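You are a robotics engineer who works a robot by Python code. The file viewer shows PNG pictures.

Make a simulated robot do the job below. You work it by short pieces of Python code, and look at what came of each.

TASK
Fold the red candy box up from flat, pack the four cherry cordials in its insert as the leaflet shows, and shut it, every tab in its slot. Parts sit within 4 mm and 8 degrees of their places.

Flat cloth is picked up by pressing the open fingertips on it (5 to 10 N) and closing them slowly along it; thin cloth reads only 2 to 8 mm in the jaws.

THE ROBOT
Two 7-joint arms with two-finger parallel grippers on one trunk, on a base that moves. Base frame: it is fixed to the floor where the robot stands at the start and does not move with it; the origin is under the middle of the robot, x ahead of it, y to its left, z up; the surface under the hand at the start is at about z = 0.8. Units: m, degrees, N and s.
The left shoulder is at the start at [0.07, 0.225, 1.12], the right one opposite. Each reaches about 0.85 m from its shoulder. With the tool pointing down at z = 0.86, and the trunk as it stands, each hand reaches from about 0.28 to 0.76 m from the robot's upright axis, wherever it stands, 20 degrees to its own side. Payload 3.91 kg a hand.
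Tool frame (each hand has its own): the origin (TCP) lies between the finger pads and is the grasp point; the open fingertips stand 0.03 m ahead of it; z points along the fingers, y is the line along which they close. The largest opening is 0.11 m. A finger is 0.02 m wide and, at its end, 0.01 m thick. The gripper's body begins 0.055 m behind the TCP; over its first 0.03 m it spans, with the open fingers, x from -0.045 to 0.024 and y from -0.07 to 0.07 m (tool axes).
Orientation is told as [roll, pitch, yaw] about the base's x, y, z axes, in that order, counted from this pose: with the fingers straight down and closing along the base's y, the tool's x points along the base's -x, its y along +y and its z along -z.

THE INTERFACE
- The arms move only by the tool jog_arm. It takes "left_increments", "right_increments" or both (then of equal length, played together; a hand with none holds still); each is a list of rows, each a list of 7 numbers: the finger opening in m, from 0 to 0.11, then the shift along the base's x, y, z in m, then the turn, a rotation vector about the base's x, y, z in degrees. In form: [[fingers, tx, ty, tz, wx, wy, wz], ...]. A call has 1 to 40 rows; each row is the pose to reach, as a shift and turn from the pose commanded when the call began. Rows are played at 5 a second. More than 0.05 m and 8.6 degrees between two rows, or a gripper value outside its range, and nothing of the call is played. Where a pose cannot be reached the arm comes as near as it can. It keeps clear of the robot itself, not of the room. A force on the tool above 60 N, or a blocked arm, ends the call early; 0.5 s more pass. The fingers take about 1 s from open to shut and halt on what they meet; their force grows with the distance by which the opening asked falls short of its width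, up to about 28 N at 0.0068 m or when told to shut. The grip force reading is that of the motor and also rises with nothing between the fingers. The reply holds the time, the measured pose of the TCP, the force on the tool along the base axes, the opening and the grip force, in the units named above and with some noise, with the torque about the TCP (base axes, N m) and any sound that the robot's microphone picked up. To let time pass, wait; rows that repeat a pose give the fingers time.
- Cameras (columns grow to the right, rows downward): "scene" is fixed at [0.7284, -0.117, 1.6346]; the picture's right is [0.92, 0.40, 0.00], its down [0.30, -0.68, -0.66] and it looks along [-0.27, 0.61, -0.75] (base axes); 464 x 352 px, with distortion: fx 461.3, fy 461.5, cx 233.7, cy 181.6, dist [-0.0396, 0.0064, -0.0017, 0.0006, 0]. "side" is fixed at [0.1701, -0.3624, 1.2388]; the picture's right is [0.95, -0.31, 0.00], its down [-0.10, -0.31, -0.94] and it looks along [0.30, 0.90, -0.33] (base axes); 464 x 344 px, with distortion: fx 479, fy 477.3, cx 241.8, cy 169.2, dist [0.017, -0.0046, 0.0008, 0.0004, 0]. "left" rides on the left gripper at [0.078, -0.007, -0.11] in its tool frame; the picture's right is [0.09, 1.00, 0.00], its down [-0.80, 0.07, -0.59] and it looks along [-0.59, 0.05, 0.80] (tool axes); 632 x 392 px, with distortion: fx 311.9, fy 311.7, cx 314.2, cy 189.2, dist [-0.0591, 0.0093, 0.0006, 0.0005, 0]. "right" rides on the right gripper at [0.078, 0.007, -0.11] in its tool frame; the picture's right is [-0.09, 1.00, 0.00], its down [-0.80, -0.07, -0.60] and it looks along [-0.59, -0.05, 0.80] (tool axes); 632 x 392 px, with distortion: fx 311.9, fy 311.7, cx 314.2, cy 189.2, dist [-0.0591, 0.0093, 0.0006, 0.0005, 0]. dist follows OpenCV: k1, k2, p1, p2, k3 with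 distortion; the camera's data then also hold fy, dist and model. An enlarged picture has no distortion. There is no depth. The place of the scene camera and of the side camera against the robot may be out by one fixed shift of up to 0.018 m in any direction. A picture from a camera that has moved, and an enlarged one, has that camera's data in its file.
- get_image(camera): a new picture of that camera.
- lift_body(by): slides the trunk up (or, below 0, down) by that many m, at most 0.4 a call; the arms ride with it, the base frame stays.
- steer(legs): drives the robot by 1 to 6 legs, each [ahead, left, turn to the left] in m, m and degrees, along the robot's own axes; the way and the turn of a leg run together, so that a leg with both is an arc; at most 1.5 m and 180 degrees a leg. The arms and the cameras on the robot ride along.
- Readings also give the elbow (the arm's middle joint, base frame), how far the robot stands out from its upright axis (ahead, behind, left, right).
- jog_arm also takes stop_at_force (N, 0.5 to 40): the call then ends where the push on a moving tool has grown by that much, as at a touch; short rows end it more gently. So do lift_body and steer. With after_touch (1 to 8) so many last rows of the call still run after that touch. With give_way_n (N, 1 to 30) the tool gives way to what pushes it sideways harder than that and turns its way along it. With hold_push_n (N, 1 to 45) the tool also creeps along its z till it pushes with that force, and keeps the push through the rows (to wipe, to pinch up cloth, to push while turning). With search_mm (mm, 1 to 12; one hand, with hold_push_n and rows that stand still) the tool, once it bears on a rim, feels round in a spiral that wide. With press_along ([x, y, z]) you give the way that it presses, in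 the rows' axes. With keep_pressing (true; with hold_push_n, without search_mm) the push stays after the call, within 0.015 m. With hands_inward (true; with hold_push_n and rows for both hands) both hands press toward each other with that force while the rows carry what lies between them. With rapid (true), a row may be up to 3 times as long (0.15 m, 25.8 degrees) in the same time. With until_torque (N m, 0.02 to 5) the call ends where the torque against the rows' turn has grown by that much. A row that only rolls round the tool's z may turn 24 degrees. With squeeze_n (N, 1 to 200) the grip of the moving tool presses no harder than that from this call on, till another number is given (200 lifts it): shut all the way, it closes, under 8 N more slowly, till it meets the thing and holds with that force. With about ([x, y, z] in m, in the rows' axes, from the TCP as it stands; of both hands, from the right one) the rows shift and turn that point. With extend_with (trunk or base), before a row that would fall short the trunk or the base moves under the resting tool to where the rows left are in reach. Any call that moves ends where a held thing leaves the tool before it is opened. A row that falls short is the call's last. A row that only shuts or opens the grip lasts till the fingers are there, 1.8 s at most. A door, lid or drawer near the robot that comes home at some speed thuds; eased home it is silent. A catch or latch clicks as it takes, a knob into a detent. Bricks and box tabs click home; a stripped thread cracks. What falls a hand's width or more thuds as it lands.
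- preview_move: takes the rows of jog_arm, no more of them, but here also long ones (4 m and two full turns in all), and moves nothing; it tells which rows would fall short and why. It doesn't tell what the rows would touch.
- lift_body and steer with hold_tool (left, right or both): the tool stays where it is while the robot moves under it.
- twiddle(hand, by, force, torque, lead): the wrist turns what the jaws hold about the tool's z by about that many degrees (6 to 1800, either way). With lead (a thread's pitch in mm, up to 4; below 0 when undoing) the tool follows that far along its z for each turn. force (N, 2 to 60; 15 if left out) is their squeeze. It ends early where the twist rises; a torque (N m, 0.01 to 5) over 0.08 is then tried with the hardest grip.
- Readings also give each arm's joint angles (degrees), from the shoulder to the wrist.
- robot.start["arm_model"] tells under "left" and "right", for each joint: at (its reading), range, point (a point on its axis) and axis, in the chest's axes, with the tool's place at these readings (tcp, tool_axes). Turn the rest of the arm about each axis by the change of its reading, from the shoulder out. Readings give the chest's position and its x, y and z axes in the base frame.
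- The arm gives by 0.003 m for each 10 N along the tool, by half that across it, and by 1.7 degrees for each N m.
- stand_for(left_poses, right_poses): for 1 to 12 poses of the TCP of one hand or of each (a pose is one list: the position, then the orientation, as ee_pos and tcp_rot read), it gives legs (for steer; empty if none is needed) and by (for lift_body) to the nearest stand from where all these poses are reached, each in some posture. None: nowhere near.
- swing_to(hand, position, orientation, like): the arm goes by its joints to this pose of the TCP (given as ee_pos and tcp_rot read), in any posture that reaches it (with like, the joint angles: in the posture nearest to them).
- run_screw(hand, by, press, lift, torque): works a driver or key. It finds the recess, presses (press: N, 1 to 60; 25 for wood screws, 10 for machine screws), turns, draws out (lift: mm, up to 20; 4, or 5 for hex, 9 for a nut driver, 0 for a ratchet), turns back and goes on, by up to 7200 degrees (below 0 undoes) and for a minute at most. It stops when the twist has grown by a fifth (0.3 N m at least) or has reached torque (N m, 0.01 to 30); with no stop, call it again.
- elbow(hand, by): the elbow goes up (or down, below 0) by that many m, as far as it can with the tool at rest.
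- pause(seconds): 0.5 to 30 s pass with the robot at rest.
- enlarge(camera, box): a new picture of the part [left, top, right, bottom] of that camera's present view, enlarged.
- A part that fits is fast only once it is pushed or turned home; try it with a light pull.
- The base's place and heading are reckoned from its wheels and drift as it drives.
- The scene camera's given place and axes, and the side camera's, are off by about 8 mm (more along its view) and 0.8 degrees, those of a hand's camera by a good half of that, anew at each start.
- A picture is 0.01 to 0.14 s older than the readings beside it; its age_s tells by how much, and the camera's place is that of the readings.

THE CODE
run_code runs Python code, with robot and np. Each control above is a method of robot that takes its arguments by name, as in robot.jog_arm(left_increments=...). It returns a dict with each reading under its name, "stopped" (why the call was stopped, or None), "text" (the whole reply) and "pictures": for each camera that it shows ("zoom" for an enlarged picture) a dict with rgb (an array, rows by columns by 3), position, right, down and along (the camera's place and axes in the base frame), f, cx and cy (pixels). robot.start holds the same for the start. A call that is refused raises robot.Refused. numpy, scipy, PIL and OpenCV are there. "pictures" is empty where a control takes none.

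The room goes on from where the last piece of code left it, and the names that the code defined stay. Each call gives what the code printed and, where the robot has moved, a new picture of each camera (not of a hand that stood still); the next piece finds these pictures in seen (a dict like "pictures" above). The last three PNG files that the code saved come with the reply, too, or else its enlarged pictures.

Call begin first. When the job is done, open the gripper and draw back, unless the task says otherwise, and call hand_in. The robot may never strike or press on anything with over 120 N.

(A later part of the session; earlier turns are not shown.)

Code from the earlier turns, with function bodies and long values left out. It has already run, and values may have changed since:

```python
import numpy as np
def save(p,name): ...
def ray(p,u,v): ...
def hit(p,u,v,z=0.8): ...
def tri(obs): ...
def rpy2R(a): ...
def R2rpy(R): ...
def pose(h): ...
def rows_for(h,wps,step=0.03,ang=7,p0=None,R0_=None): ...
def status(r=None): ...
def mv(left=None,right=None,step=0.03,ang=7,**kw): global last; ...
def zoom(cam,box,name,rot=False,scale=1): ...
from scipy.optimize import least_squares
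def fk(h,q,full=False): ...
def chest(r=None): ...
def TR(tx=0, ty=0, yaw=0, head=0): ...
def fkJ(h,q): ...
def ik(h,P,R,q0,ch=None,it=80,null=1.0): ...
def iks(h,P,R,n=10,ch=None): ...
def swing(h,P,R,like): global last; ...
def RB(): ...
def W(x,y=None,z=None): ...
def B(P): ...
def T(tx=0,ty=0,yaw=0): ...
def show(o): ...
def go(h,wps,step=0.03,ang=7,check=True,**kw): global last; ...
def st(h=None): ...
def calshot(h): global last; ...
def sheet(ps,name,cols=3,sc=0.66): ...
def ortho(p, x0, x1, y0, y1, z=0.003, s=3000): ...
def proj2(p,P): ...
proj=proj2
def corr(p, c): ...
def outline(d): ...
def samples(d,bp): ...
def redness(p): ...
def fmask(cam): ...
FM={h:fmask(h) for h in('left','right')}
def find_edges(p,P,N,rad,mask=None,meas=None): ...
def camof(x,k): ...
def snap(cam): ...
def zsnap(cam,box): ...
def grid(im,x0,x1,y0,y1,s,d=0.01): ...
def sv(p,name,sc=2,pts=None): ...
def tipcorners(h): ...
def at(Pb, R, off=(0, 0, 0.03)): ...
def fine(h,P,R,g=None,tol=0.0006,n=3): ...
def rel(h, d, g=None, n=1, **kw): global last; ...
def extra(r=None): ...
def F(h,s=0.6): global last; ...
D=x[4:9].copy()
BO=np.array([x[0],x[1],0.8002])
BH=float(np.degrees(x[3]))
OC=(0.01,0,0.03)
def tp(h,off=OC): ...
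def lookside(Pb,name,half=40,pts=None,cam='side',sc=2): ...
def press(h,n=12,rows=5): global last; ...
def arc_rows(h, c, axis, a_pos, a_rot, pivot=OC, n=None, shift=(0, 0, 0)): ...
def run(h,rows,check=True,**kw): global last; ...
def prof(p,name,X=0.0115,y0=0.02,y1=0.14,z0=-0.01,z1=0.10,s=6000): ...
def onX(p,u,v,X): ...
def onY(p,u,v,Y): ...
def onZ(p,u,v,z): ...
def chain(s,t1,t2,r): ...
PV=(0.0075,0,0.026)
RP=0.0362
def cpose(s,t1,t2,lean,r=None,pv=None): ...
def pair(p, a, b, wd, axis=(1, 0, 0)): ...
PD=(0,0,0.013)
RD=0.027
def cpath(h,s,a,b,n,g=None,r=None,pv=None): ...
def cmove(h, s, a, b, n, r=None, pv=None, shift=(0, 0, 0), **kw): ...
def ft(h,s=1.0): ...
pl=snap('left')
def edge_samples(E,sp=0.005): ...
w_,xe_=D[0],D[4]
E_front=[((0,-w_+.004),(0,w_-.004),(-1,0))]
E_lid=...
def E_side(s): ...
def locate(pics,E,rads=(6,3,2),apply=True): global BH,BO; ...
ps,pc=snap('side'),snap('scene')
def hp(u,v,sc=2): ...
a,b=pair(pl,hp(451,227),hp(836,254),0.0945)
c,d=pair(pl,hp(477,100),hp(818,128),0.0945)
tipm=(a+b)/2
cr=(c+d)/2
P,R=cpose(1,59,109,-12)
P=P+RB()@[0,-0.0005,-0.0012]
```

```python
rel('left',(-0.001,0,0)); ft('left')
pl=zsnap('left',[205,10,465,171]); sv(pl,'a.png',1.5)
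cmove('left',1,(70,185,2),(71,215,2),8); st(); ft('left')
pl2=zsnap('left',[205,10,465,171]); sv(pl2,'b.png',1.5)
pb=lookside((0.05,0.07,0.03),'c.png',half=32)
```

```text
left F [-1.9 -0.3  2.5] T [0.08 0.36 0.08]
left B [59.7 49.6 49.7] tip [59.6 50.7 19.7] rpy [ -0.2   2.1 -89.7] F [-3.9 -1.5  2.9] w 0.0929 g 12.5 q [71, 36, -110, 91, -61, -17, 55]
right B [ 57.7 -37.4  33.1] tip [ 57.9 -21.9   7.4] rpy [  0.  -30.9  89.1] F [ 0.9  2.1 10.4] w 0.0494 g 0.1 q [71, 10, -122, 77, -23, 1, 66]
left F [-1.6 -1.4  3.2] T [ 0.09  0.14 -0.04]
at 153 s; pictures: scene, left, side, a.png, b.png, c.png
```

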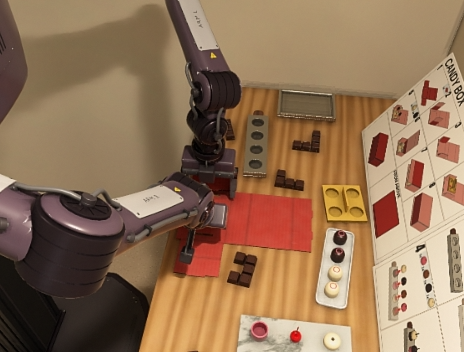

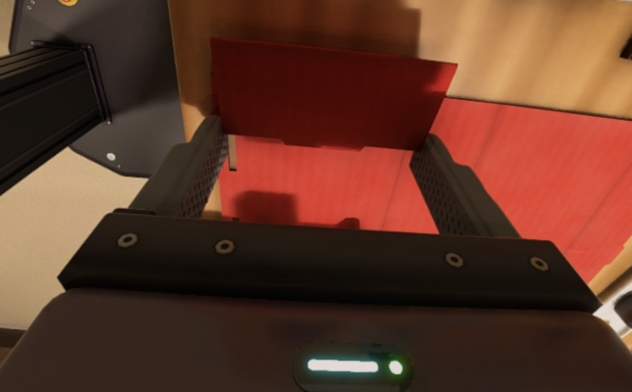

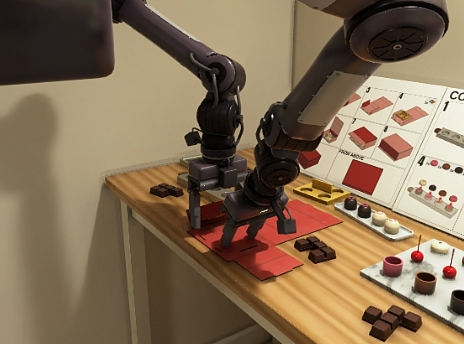

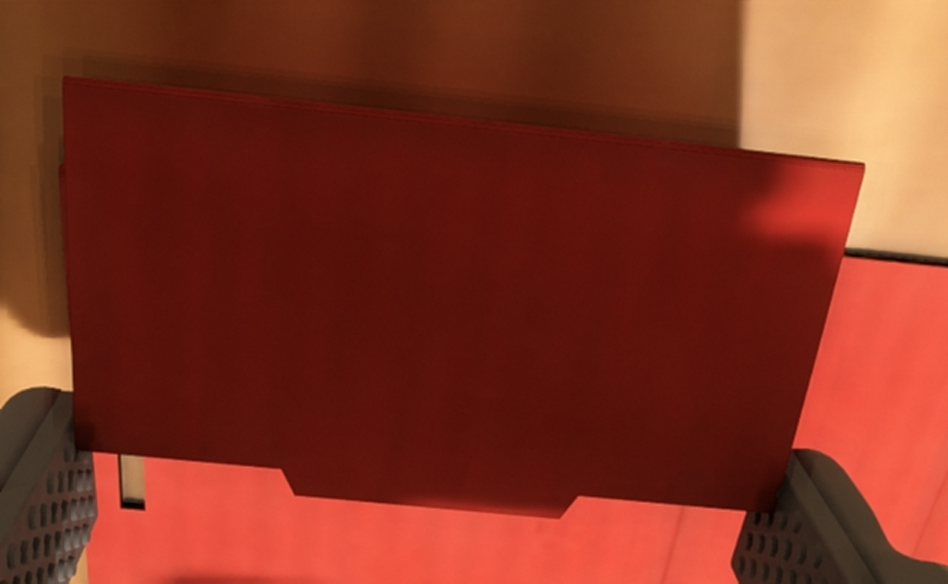

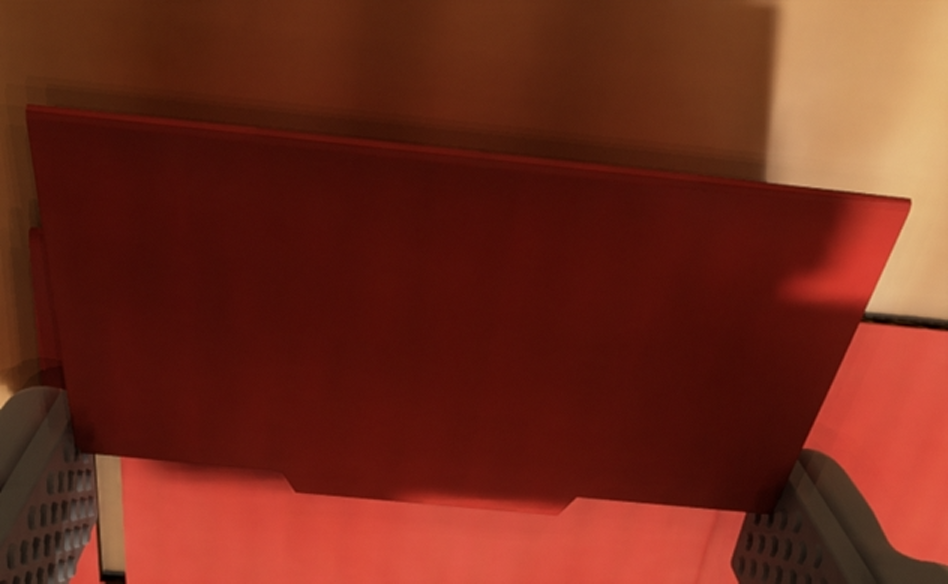

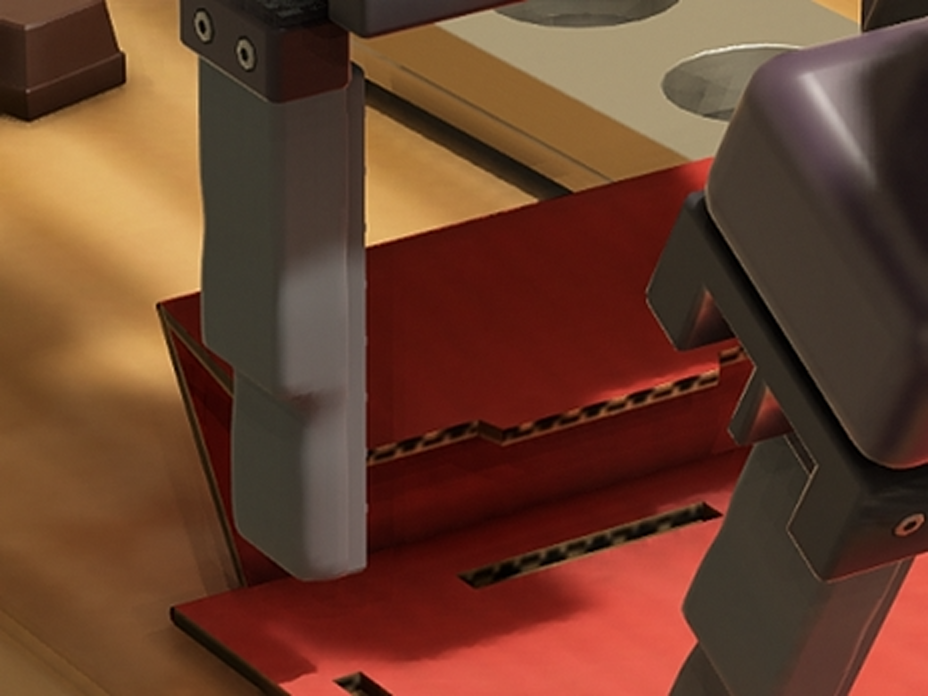

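```python
for p,cr,tt in[(pl,((63,77),(865,163)),((76,451),(770,511))),(pl2,((26,105),(911,199)),((75,453),(770,513)))]:
    c,d=pair(p,hp(*cr[0],1.5),hp(*cr[1],1.5),0.0945); a,b=pair(p,hp(*tt[0],1.5),hp(*tt[1],1.5),0.0945)
    print(c,d,a,b)
    tipm=(a+b)/2; cr=(c+d)/2
    print(np.degrees(np.arctan2(cr[2]-1.5,cr[1]-74)),np.degrees(np.arctan2(*(tipm-cr)[[2,1]]))%360,np.linalg.norm(tipm-cr),np.hypot(cr[2]-1.5,cr[1]-74))
print(tp('left',PV)*1000, chain(1,71,215,RP)*1000)
print('slot',[onZ(pb,*hp(*q),0.003)*1000 for q in[(458,574),(474,588),(703,502),(722,516)]])
print('tab',[onX(pb,*hp(*q),X)*1000 for q,X in[((502,431),.041),((502,442),.041),((718,373),.078),((718,384),.078)]])
print('ridge',onX(pb,*hp(158,303),.012)*1000,'foot',onX(pb,*hp(243,586),.012)*1000)
```

```text
[12.8496 90.7066 38.8962] [107.347   90.2162  38.9672] [12.3695 46.6846 44.3548] [106.8691  46.5113  44.4375]
66.26142779974282 172.89872491724427 44.205111778877466 40.891399056141495
[12.9167 95.9105 36.4355] [107.4139  95.3956  36.5228] [12.4825 52.6063 27.1737] [106.9817  52.3667  27.2888]
58.24131416529579 192.0920473267638 44.14818436092425 41.13874023763135
[59.6323 58.1412 23.8924] [59.     58.3461 21.3938]
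slot [array([40.0848, 57.9259,  3.    ]), array([39.5833, 52.8962,  3.    ]), array([80.9386, 57.7137,  3.    ]), array([80.5954, 52.3241,  3.    ])]
tab [array([41.    , 47.0534, 28.7237]), array([41.    , 47.105 , 27.0504]), array([78.    , 49.1862, 27.0299]), array([78.    , 49.2055, 25.3346])]
ridge [12.     90.3893 39.5202] foot [12.     68.8558  4.6634]
at 153 s; pictures: none, as the robot has not moved
```

```python
L1=0.0422; PV2=(0.008,0,0.0227); R2_=0.0375
print(tp('left',PV2)*1000,chain(1,60,194,R2_)*1000)
cmove('left',1,(60,194,2),(63,222,2),8,R2_,PV2); ft('left'); print(tp('left',PV2)*1000,chain(1,63,222,R2_)*1000)
pb=lookside((0.05,0.07,0.025),'a.png',half=32)
cmove('left',1,(63,222,2),(77,236,2),5,R2_,PV2); ft('left'); print(tp('left',PV2)*1000,chain(1,77,236,R2_)*1000); st()
pl2=zsnap('left',[195,10,485,190]); sv(pl2,'b.png',1.5)
pb=lookside((0.05,0.07,0.025),'c.png',half=32)
```

```text
[59.6417 58.52   27.2085] [59.     58.7139 28.9742]
left F [-0.2 -0.4  3.7] T [ 0.08  0.32 -0.04]
[58.4485 64.4837 12.4241] [59.     65.2905 14.0081]
left F [-3.8  3.9  9.8] T [ 0.18 -0.24 -0.04]
[60.2635 64.7909 10.4706] [59.     62.5232 11.5295]
left B [60.3 55.8 32.8] tip [60.3 57.1  2.8] rpy [ -0.1   2.5 -89.9] F [-3.8  3.9  9.8] w 0.0928 g 12.3 q [70, 36, -110, 89, -59, -17, 53]
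right B [ 57.7 -37.4  33.1] tip [ 57.9 -22.    7.3] rpy [ -0.  -30.8  89.2] F [ 0.8  0.6 11.8] w 0.0494 g 0.0 q [71, 10, -122, 77, -23, 1, 66]
at 158 s; pictures: scene, left, side, a.png, b.png, c.png
```

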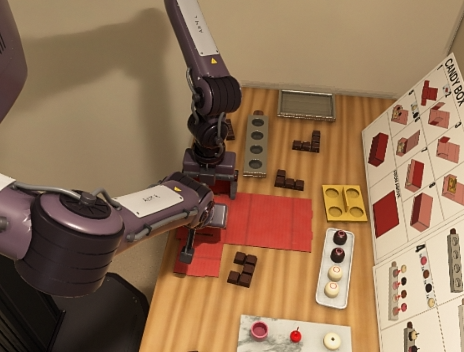

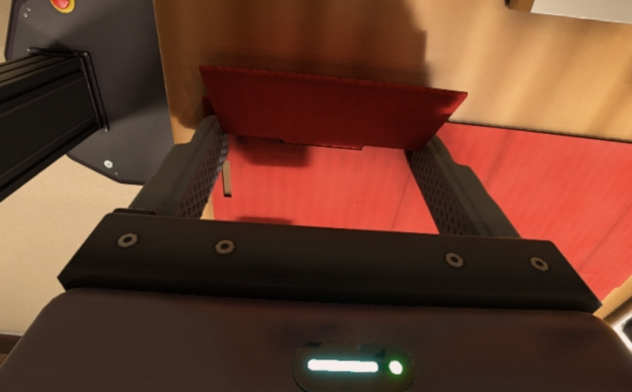

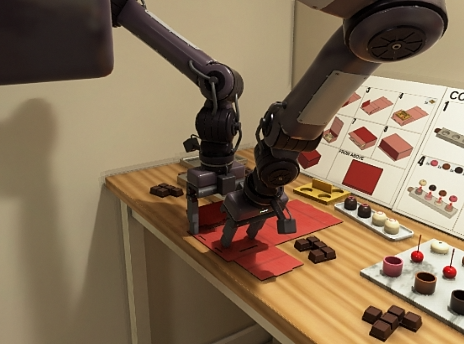

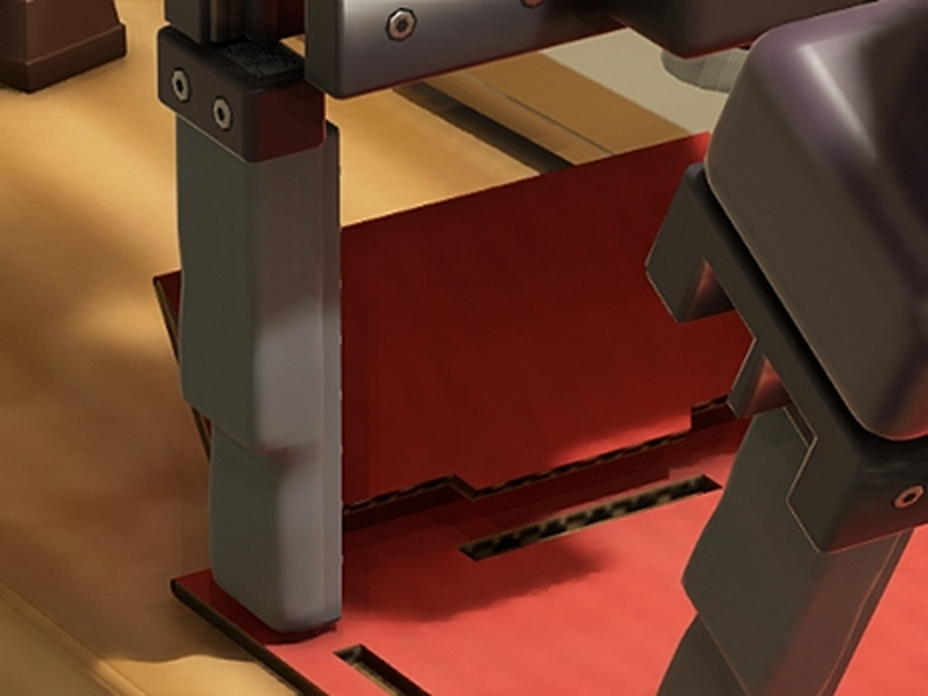

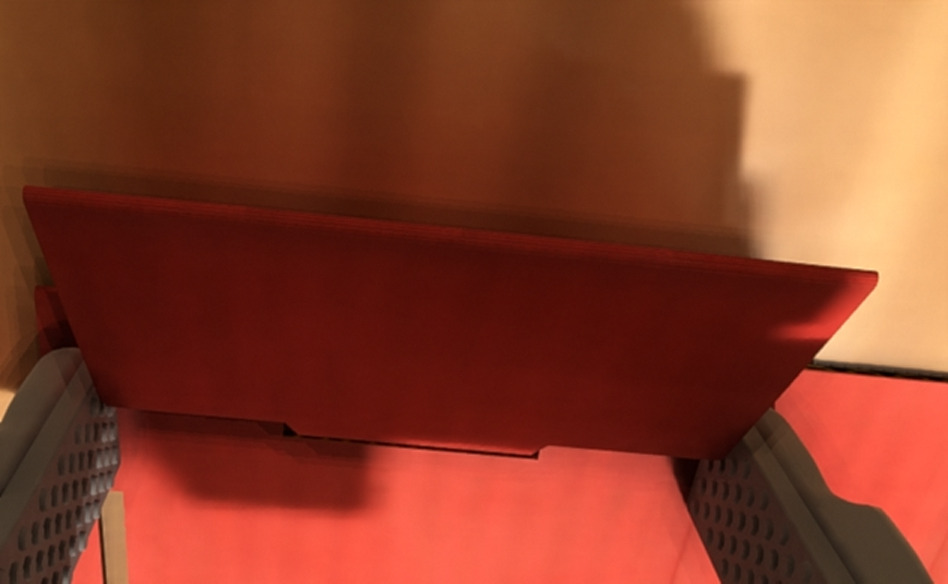

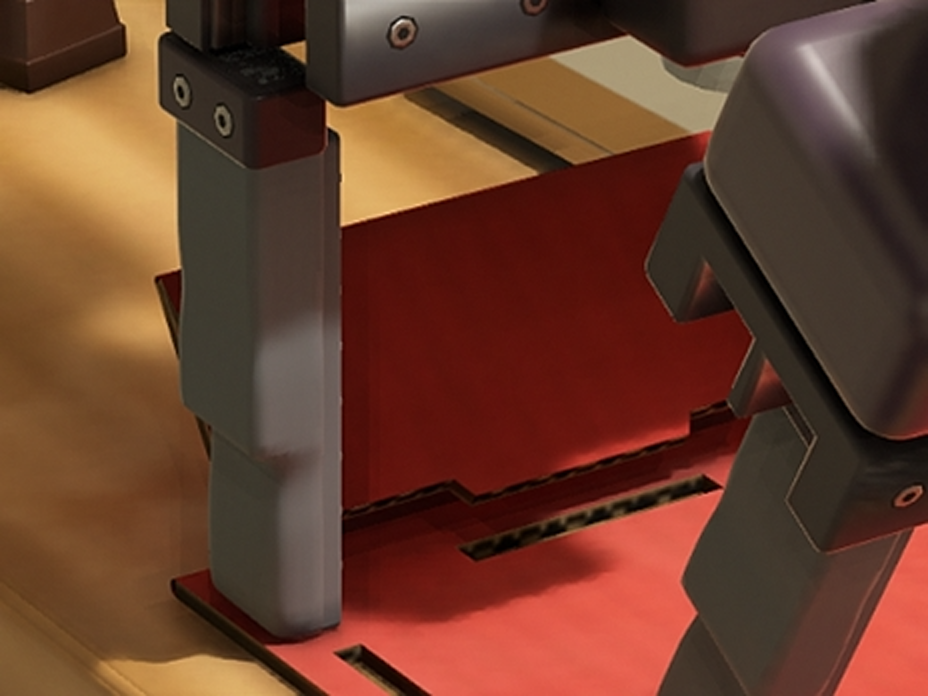

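```python
rel('left',(0,0.001,0.004),n=2)
rel('left',(0,0,0),g=0.108,n=3)
Rl=T(-25,0,-90); go('left',[(at((0.059,0.065,0.06),Rl),Rl)]); st()
pl=snap('left'); sv(pl,'a.png',2)
pb=lookside((0.05,0.07,0.025),'c.png',half=32)
```

```text
left B [59.1 76.6 88.2] tip [59.1 63.9 61. ] rpy [  0.2 -25.  -90.3] F [0.1 0.4 0.5] w 0.1082 g 0.1 q [71, 58, -106, 99, -43, 5, 36]
right B [ 57.7 -37.5  33.1] tip [ 57.9 -22.2   7.3] rpy [  0.1 -30.7  89.1] F [ 0.3  1.  12.7] w 0.0494 g 0.1 q [71, 10, -122, 78, -24, 0, 66]
at 161 s; pictures: scene, left, side, a.png, c.png
```

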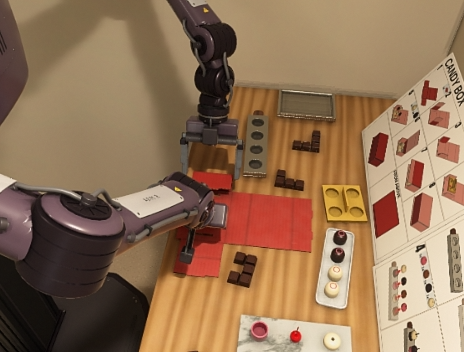

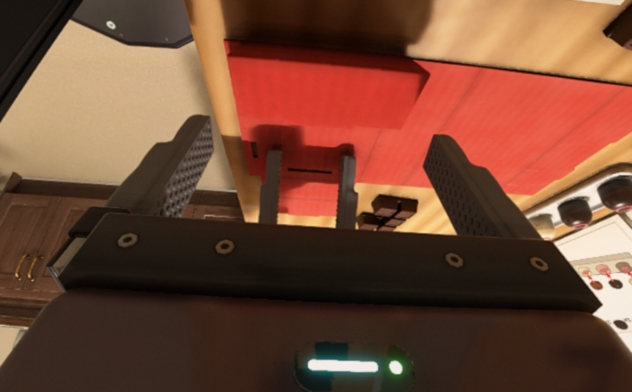

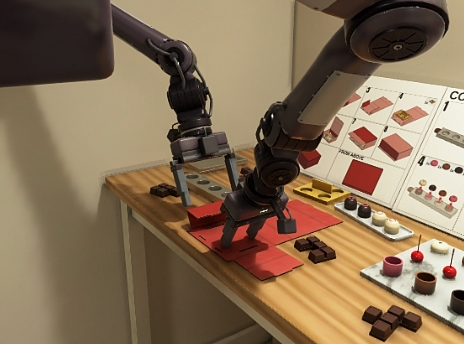

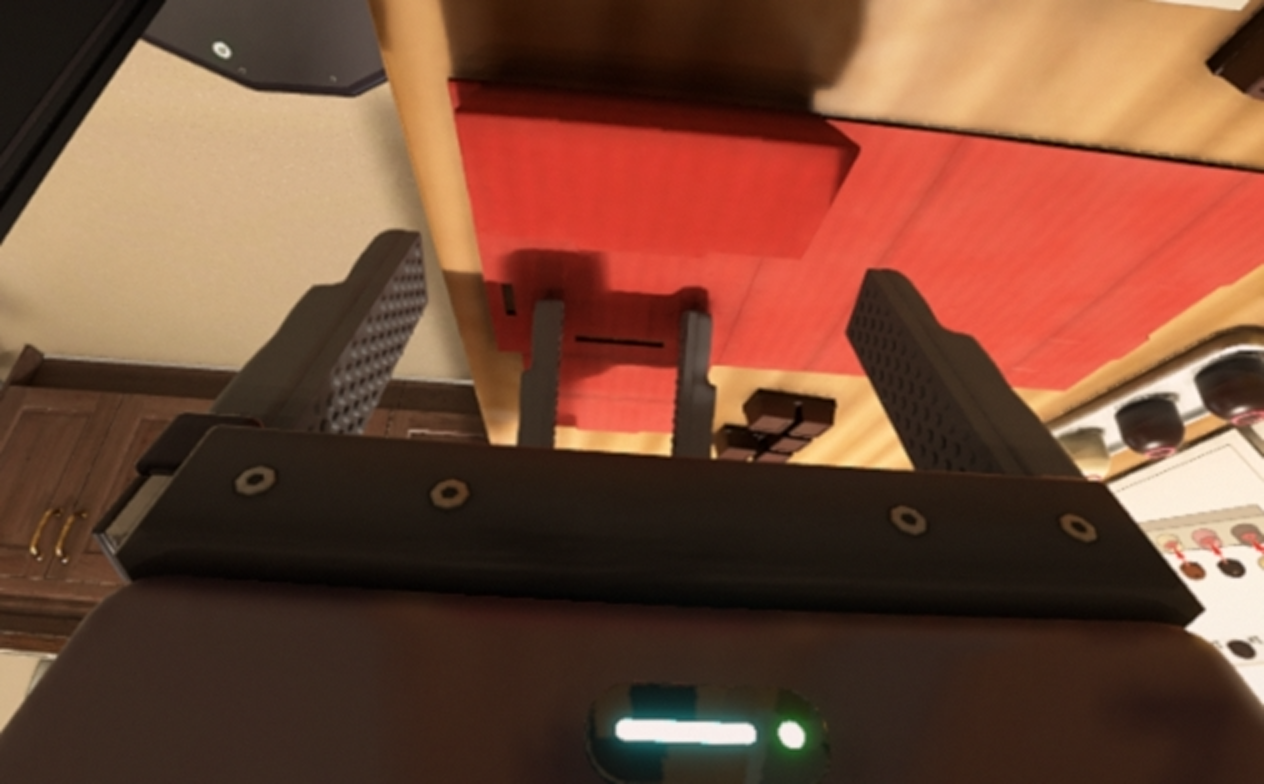

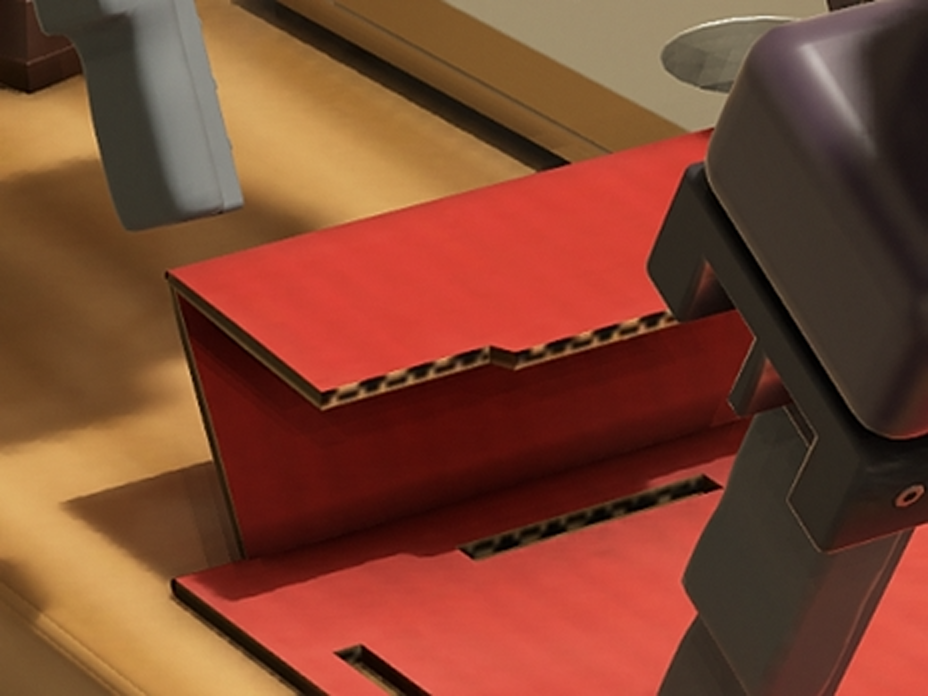

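```python
foot=onZ(pb,*hp(245,557),0.003); print(foot*1000)
for n,q in dict(ridge=(169,277),tipup=(320,393),tipdn=(324,409),inner=(178,291)).items(): print(n,(onX(pb,*hp(*q),foot[0])-foot)*1000+[0,72.5,3])
print(pair(pl,hp(456,111),hp(859,150),0.0945),pair(pl,hp(481,242),hp(800,258),0.0945), onX(pl,*hp(800,258),0.1065)*1000)
```

```text
[13.8529 71.7339  3.    ]
ridge [ 0.     91.5785 38.5295]
tipup [ 0.     50.4754 36.2976]
tipdn [ 0.     49.5163 34.2915]
inner [ 0.     89.1229 37.2914]
(array([12.9384, 92.3191, 37.8056]), array([107.4341,  91.8216,  38.2101])) (array([12.9386, 46.4664, 37.2993]), array([107.3647,  48.1775,  35.2873])) [106.5     50.2685  37.0974]
at 161 s; pictures: none, as the robot has not moved
```

```python
def hold(h,Pb,R,g=0.05,n=12,off=OC):
    # set the fingertips on the board at Pb and keep pressing
    go(h,[(at(np.array(Pb)+[0,0,0.004],R,off),R,g)],step=0.015); fine(h,at(np.array(Pb)+[0,0,0.002],R,off),R,n=2)
    press(h,n); st(h)
rel('right',(0,0,0.012),n=3)
hold('right',(0.059,-0.047,0.003),T(30,0,90))
locate([snap('scene'),snap('left')],E_front+E_lid+E_side(-1))
PV3=(0.0058,0,0.0258); R3=0.0305; L1=0.0418; XM=0.0595
P,R=cpose(1,65,183,-45,R3,PV3)
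go('left',[(P+[0,0,0.012],R)]); go('left',[(P,R)],step=0.006); fine('left',P,R); print(tp('left',PV3)*1000,chain(1,65,183,R3)*1000); st()
pb=lookside((0.05,0.07,0.025),'c.png',half=32)
pl=zsnap('left',[195,10,485,190]); sv(pl,'b.png',1.5)
```

```text
right B [ 58.8 -55.6  33.1] tip [ 58.8 -40.7   7.1] rpy [  0.1 -29.9  89.8] F [-1.1 -3.1 12. ] w 0.0495 g 0.0 q [72, 12, -122, 79, -24, 1, 65]
locate: shift [-0.8 -1.2] turn -0.18 n [121, 87] med 0.2
[58.7712 61.9936 38.0062] [59.5    61.2072 37.7874]
left B [58.8 76.1 60.4] tip [58.8 54.9 39.1] rpy [ -0.  -44.8 -90.1] F [-0.3  0.3 -0.1] w 0.1082 g 0.1 q [60, 59, -104, 87, -29, 27, 28]
right B [ 59.7 -54.1  33.1] tip [ 59.7 -39.1   7.1] rpy [  0. -30.  90.] F [-2.3 -3.9 12. ] w 0.0495 g 0.0 q [72, 13, -122, 79, -24, 1, 65]
at 169 s; pictures: scene, right, left, side, c.png, b.png
```

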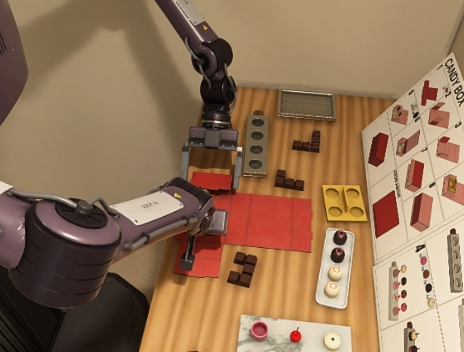

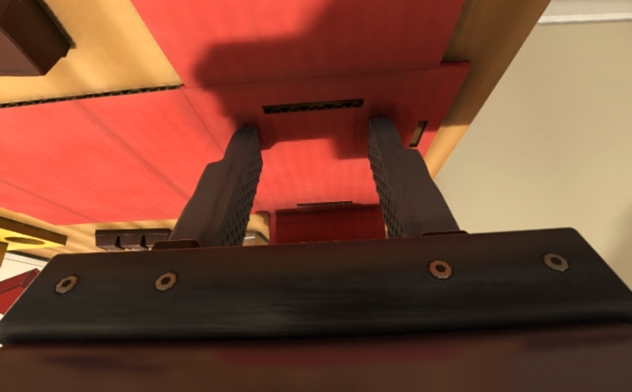

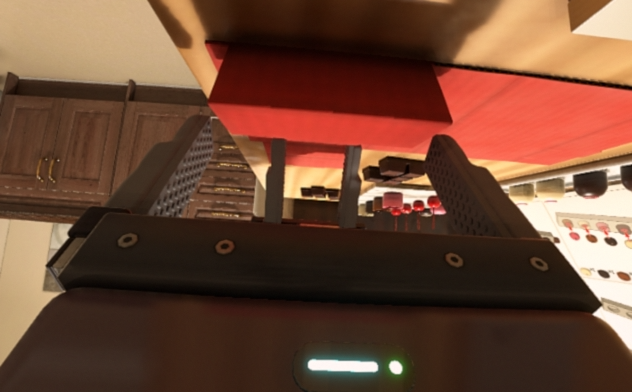

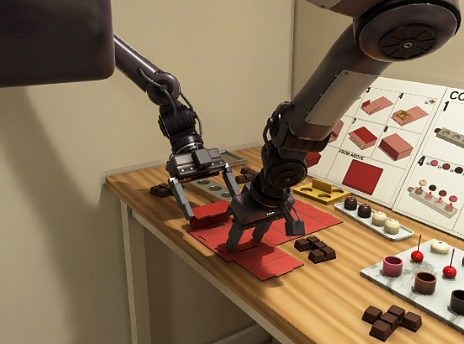

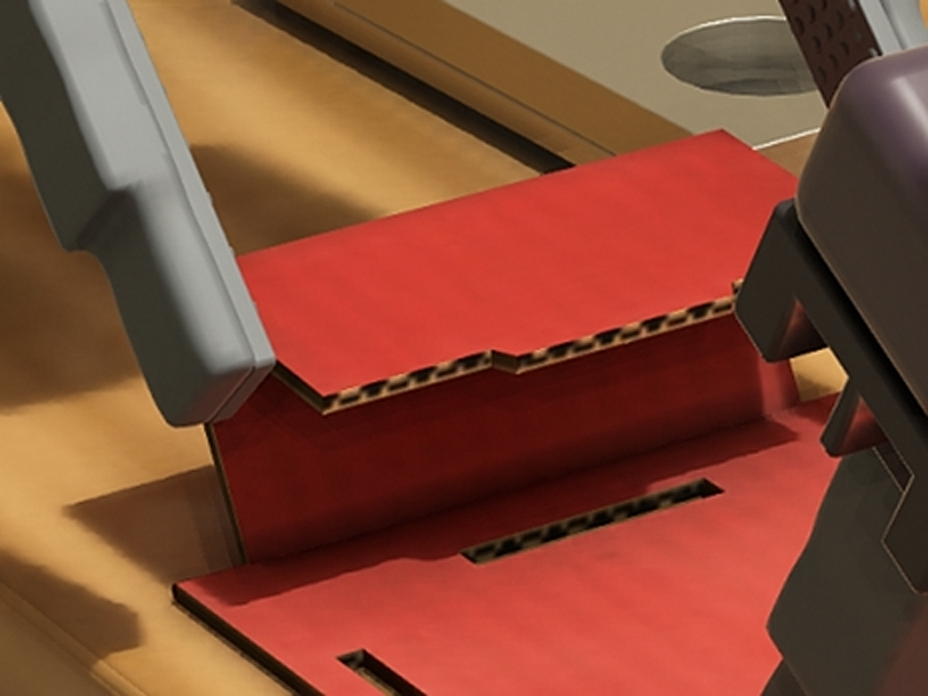

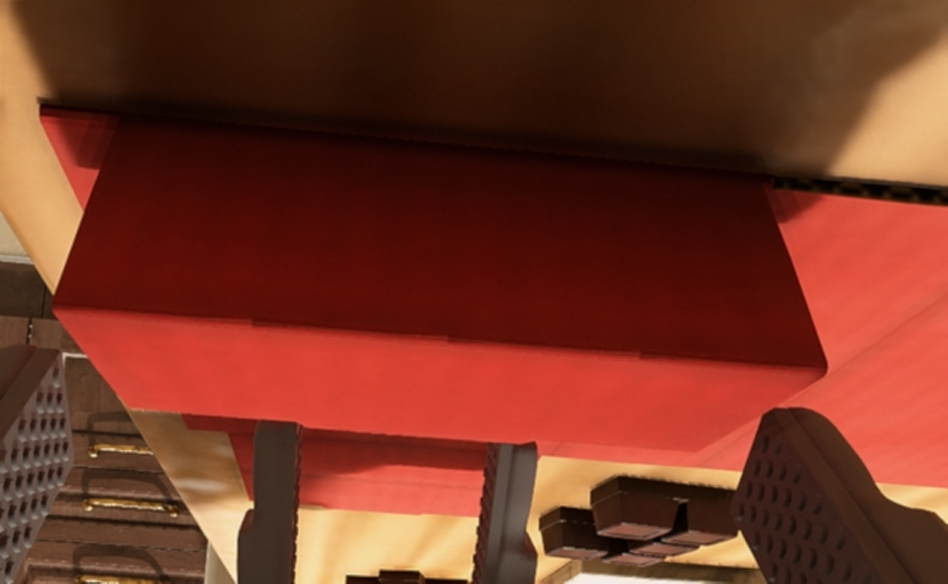

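```python
print(pair(pl,hp(52,308,1.5),hp(827,372,1.5),0.0945),pair(pl,hp(128,409,1.5),hp(703,452,1.5),0.0945), tp('left')*1000)
rel('left',(0,-0.0005,-0.001)); print(tp('left')*1000)
rel('left',(0,0,0),g=0.08,n=4,squeeze_n=200); st('left')
cmove('left',1,(65,183,-45),(68,210,-19),8,R3,PV3); ft('left'); print(tp('left',PV3)*1000,chain(1,68,210,R3)*1000); st('left')
pb=lookside((0.05,0.07,0.025),'c.png',half=32)
pl=zsnap('left',[195,10,485,190]); sv(pl,'b.png',1.5)
```

```text
(array([13.3396, 91.4446, 39.7547]), array([107.8394,  91.4935,  39.6393])) (array([13.7498, 49.8539, 38.1357]), array([108.2482,  49.9742,  37.7603])) [58.7713 62.0143 32.0665]
[59.3831 62.9764 31.5665]
left B [59.2 77.6 59.4] tip [59.1 56.5 38.1] rpy [ -0.  -44.8 -90.1] F [ 1.2 -0.7  0.5] w 0.0926 g 28.3 q [60, 58, -104, 86, -29, 27, 28]
left F [ 1.9 -1.5  1.3] T [-0.    0.36  0.02]
[57.4619 62.4665 23.8026] [59.5    63.2448 25.0063]
left B [57.5 65.2 50.1] tip [57.5 55.6 21.7] rpy [ -0.2 -18.7 -89.8] F [ 1.9 -1.5  1.3] w 0.0926 g 28.3 q [68, 51, -108, 94, -43, -2, 39]
at 174 s; pictures: scene, left, side, c.png, b.png
```

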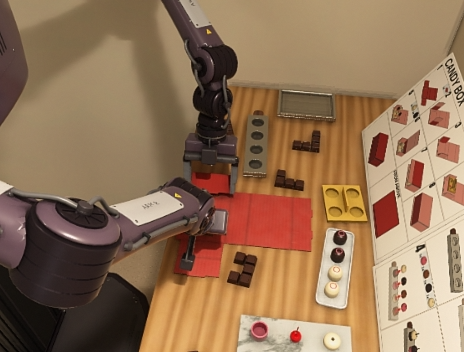

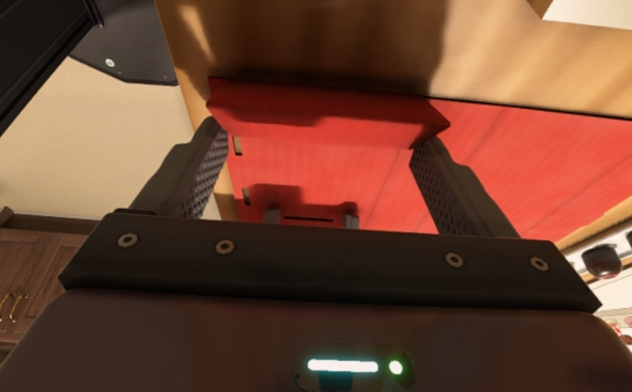

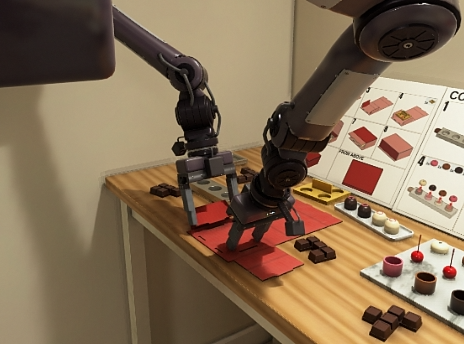

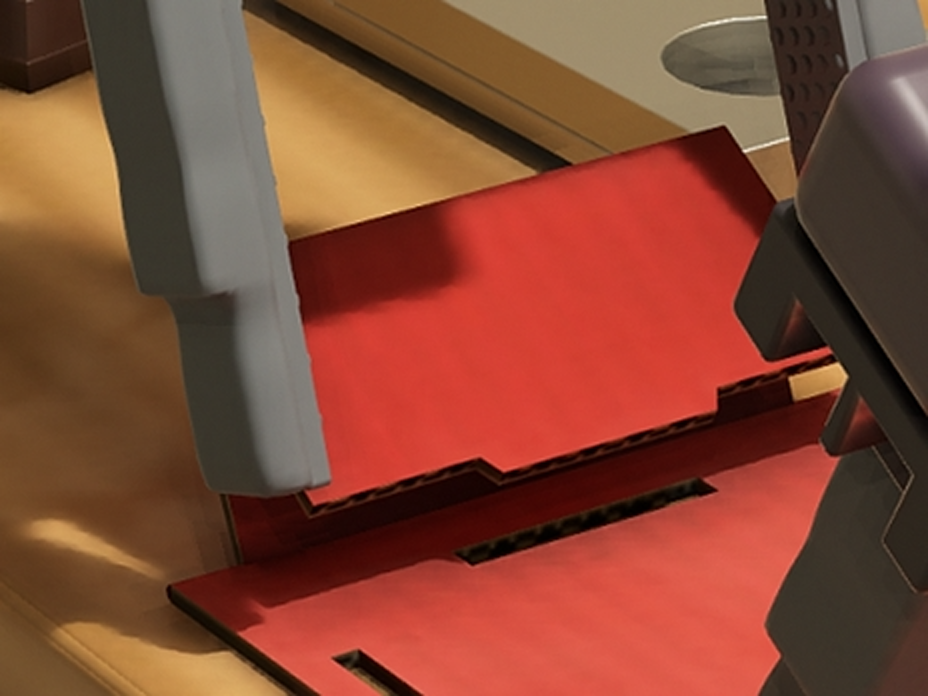

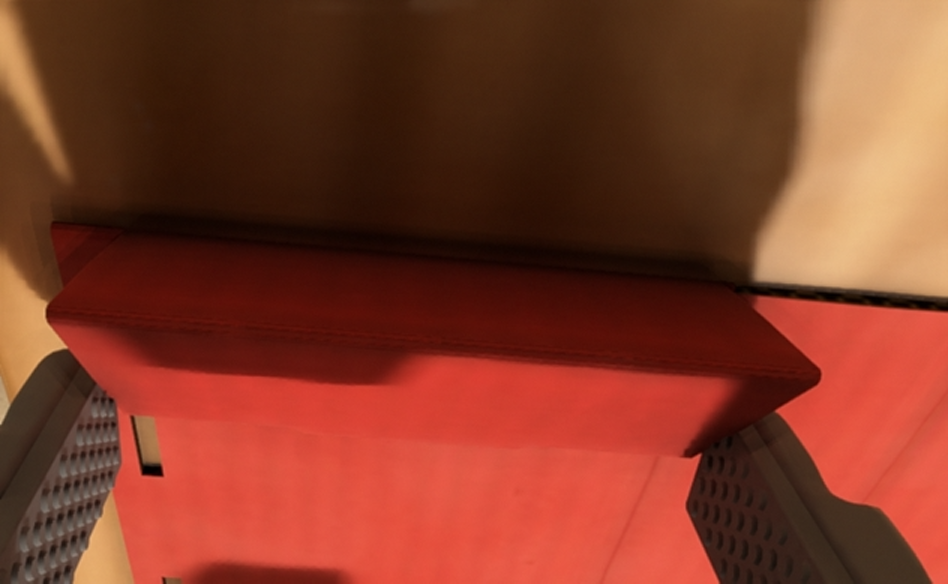

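```python
TT=(-0.0057,0,0.0383)
print(tp('left',TT)*1000,chain(1,68,210,0.0463)*1000)
cmove('left',1,(68,210,-19),(74,232,3),8,R3,PV3,shift=(0.0005,0,0.0005)); ft('left'); print(tp('left',TT)*1000,chain(1,74,232,0.0463)*1000); st()
pb=lookside((0.05,0.07,0.025),'c.png',half=32)
pl=zsnap('left',[195,10,485,190]); sv(pl,'b.png',1.5)
pr=zsnap('right',[250,170,400,263]); sv(pr,'a.png',1.5)
```

```text
[57.4705 47.5658 15.6496] [59.5    49.5616 17.1063]
left F [-1.9  0.5  2.4] T [ 0.   -0.23 -0.14]
[59.2008 56.2542  3.848 ] [59.5    57.0165  5.1958]
left B [59.3 59.9 42.4] tip [59.2 61.5 12.4] rpy [ -0.2   3.1 -90. ] F [-1.9  0.5  2.4] w 0.0926 g 27.7 q [71, 36, -111, 90, -60, -17, 54]
right B [ 61.7 -51.5  33.4] tip [ 61.8 -36.4   7.5] rpy [ -0.2 -30.2  90. ] F [-0.2 -1.4 11.5] w 0.0495 g 0.0 q [71, 12, -122, 78, -24, 1, 65]
at 177 s; pictures: scene, left, side, c.png, b.png, a.png
```

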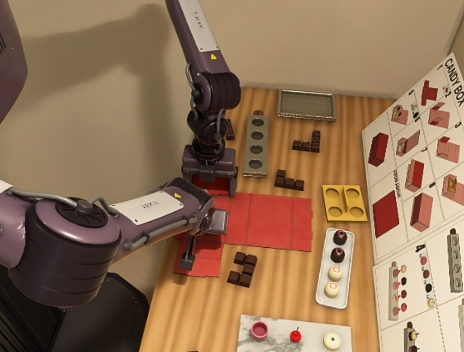

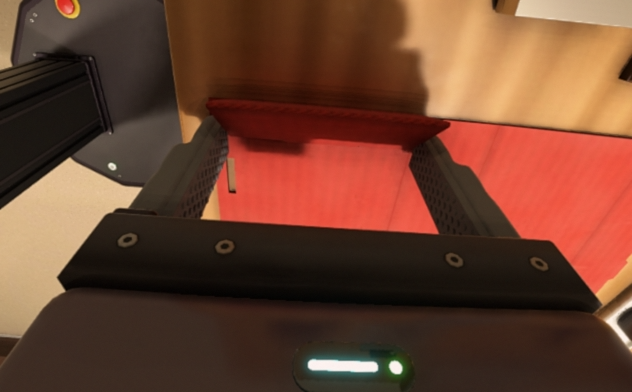

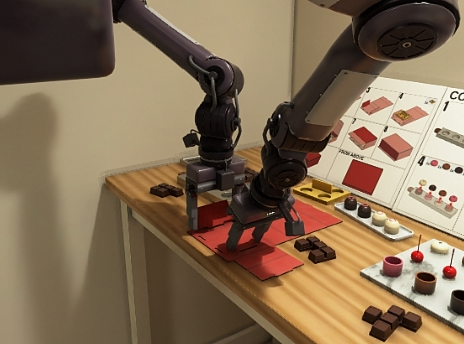

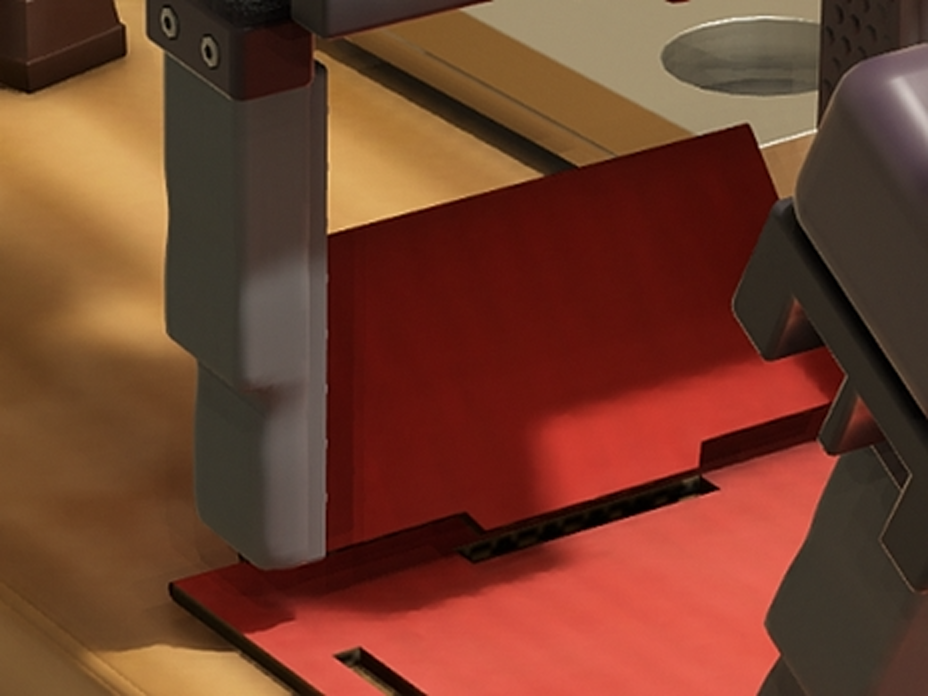

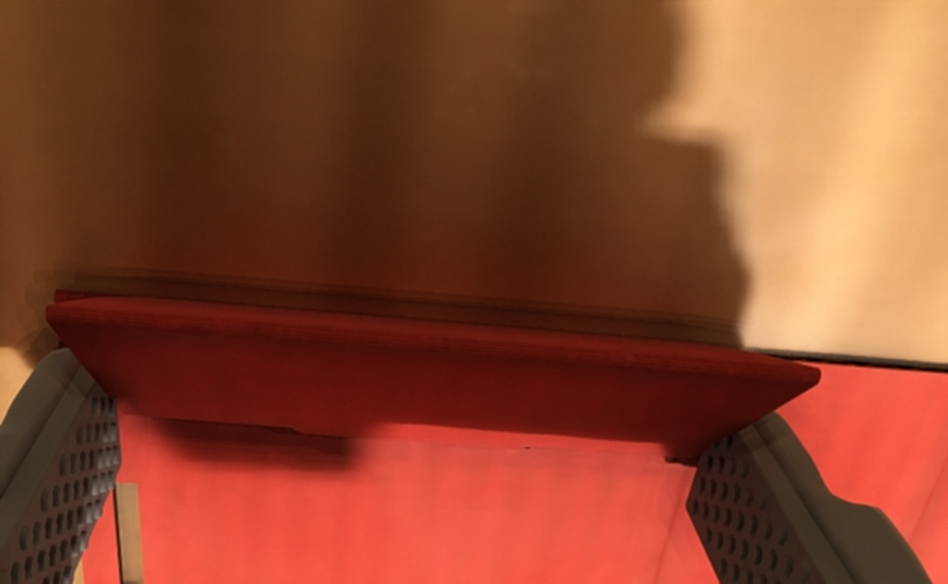

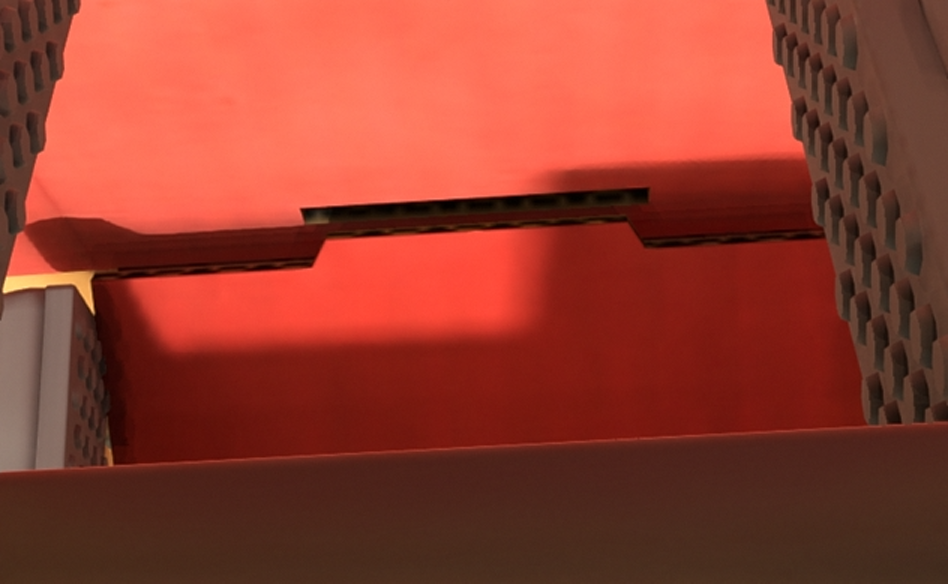

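```python
cmove('left',1,(74,232,3),(83,242,13),5,R3,PV3,shift=(0,0.0005,0.0005)); ft('left'); print(tp('left',TT)*1000,chain(1,83,242,0.0463)*1000)
pr=zsnap('right',[250,170,400,263]); sv(pr,'a.png',1.5)
cmove('left',1,(83,242,13),(90,249,19),4,R3,PV3); ft('left'); print(tp('left',TT)*1000,chain(1,90,249,0.0463)*1000); st()
pb=lookside((0.05,0.07,0.025),'c.png',half=32)
pr=zsnap('right',[250,170,400,263]); sv(pr,'b.png',1.5)
```

```text
left F [ 1.3 -0.3  1.7] T [-0.01 -0.12 -0.03]
[59.3966 56.4973  0.5108] [59.5    57.3576  2.108 ]
>> heard: click
left F [1.2 1.7 2.4] T [-0.02 -0.02 -0.03]
[59.0754 57.6029 -0.6183] [59.5    57.4076  0.0752]
left B [59.3 50.3 37.4] tip [59.1 60.2  9.1] rpy [ -0.3  19.4 -89.9] F [1.2 1.7 2.4] w 0.0926 g 27.8 q [70, 21, -113, 80, -75, -22, 66]
right B [ 61.7 -51.4  33.4] tip [ 61.8 -36.2   7.5] rpy [ -0.2 -30.4  90.1] F [ 0.5 -0.3 12.3] w 0.0495 g 0.0 q [71, 12, -122, 79, -24, 1, 64]
at 182 s; pictures: scene, left, side, a.png, c.png, b.png
```

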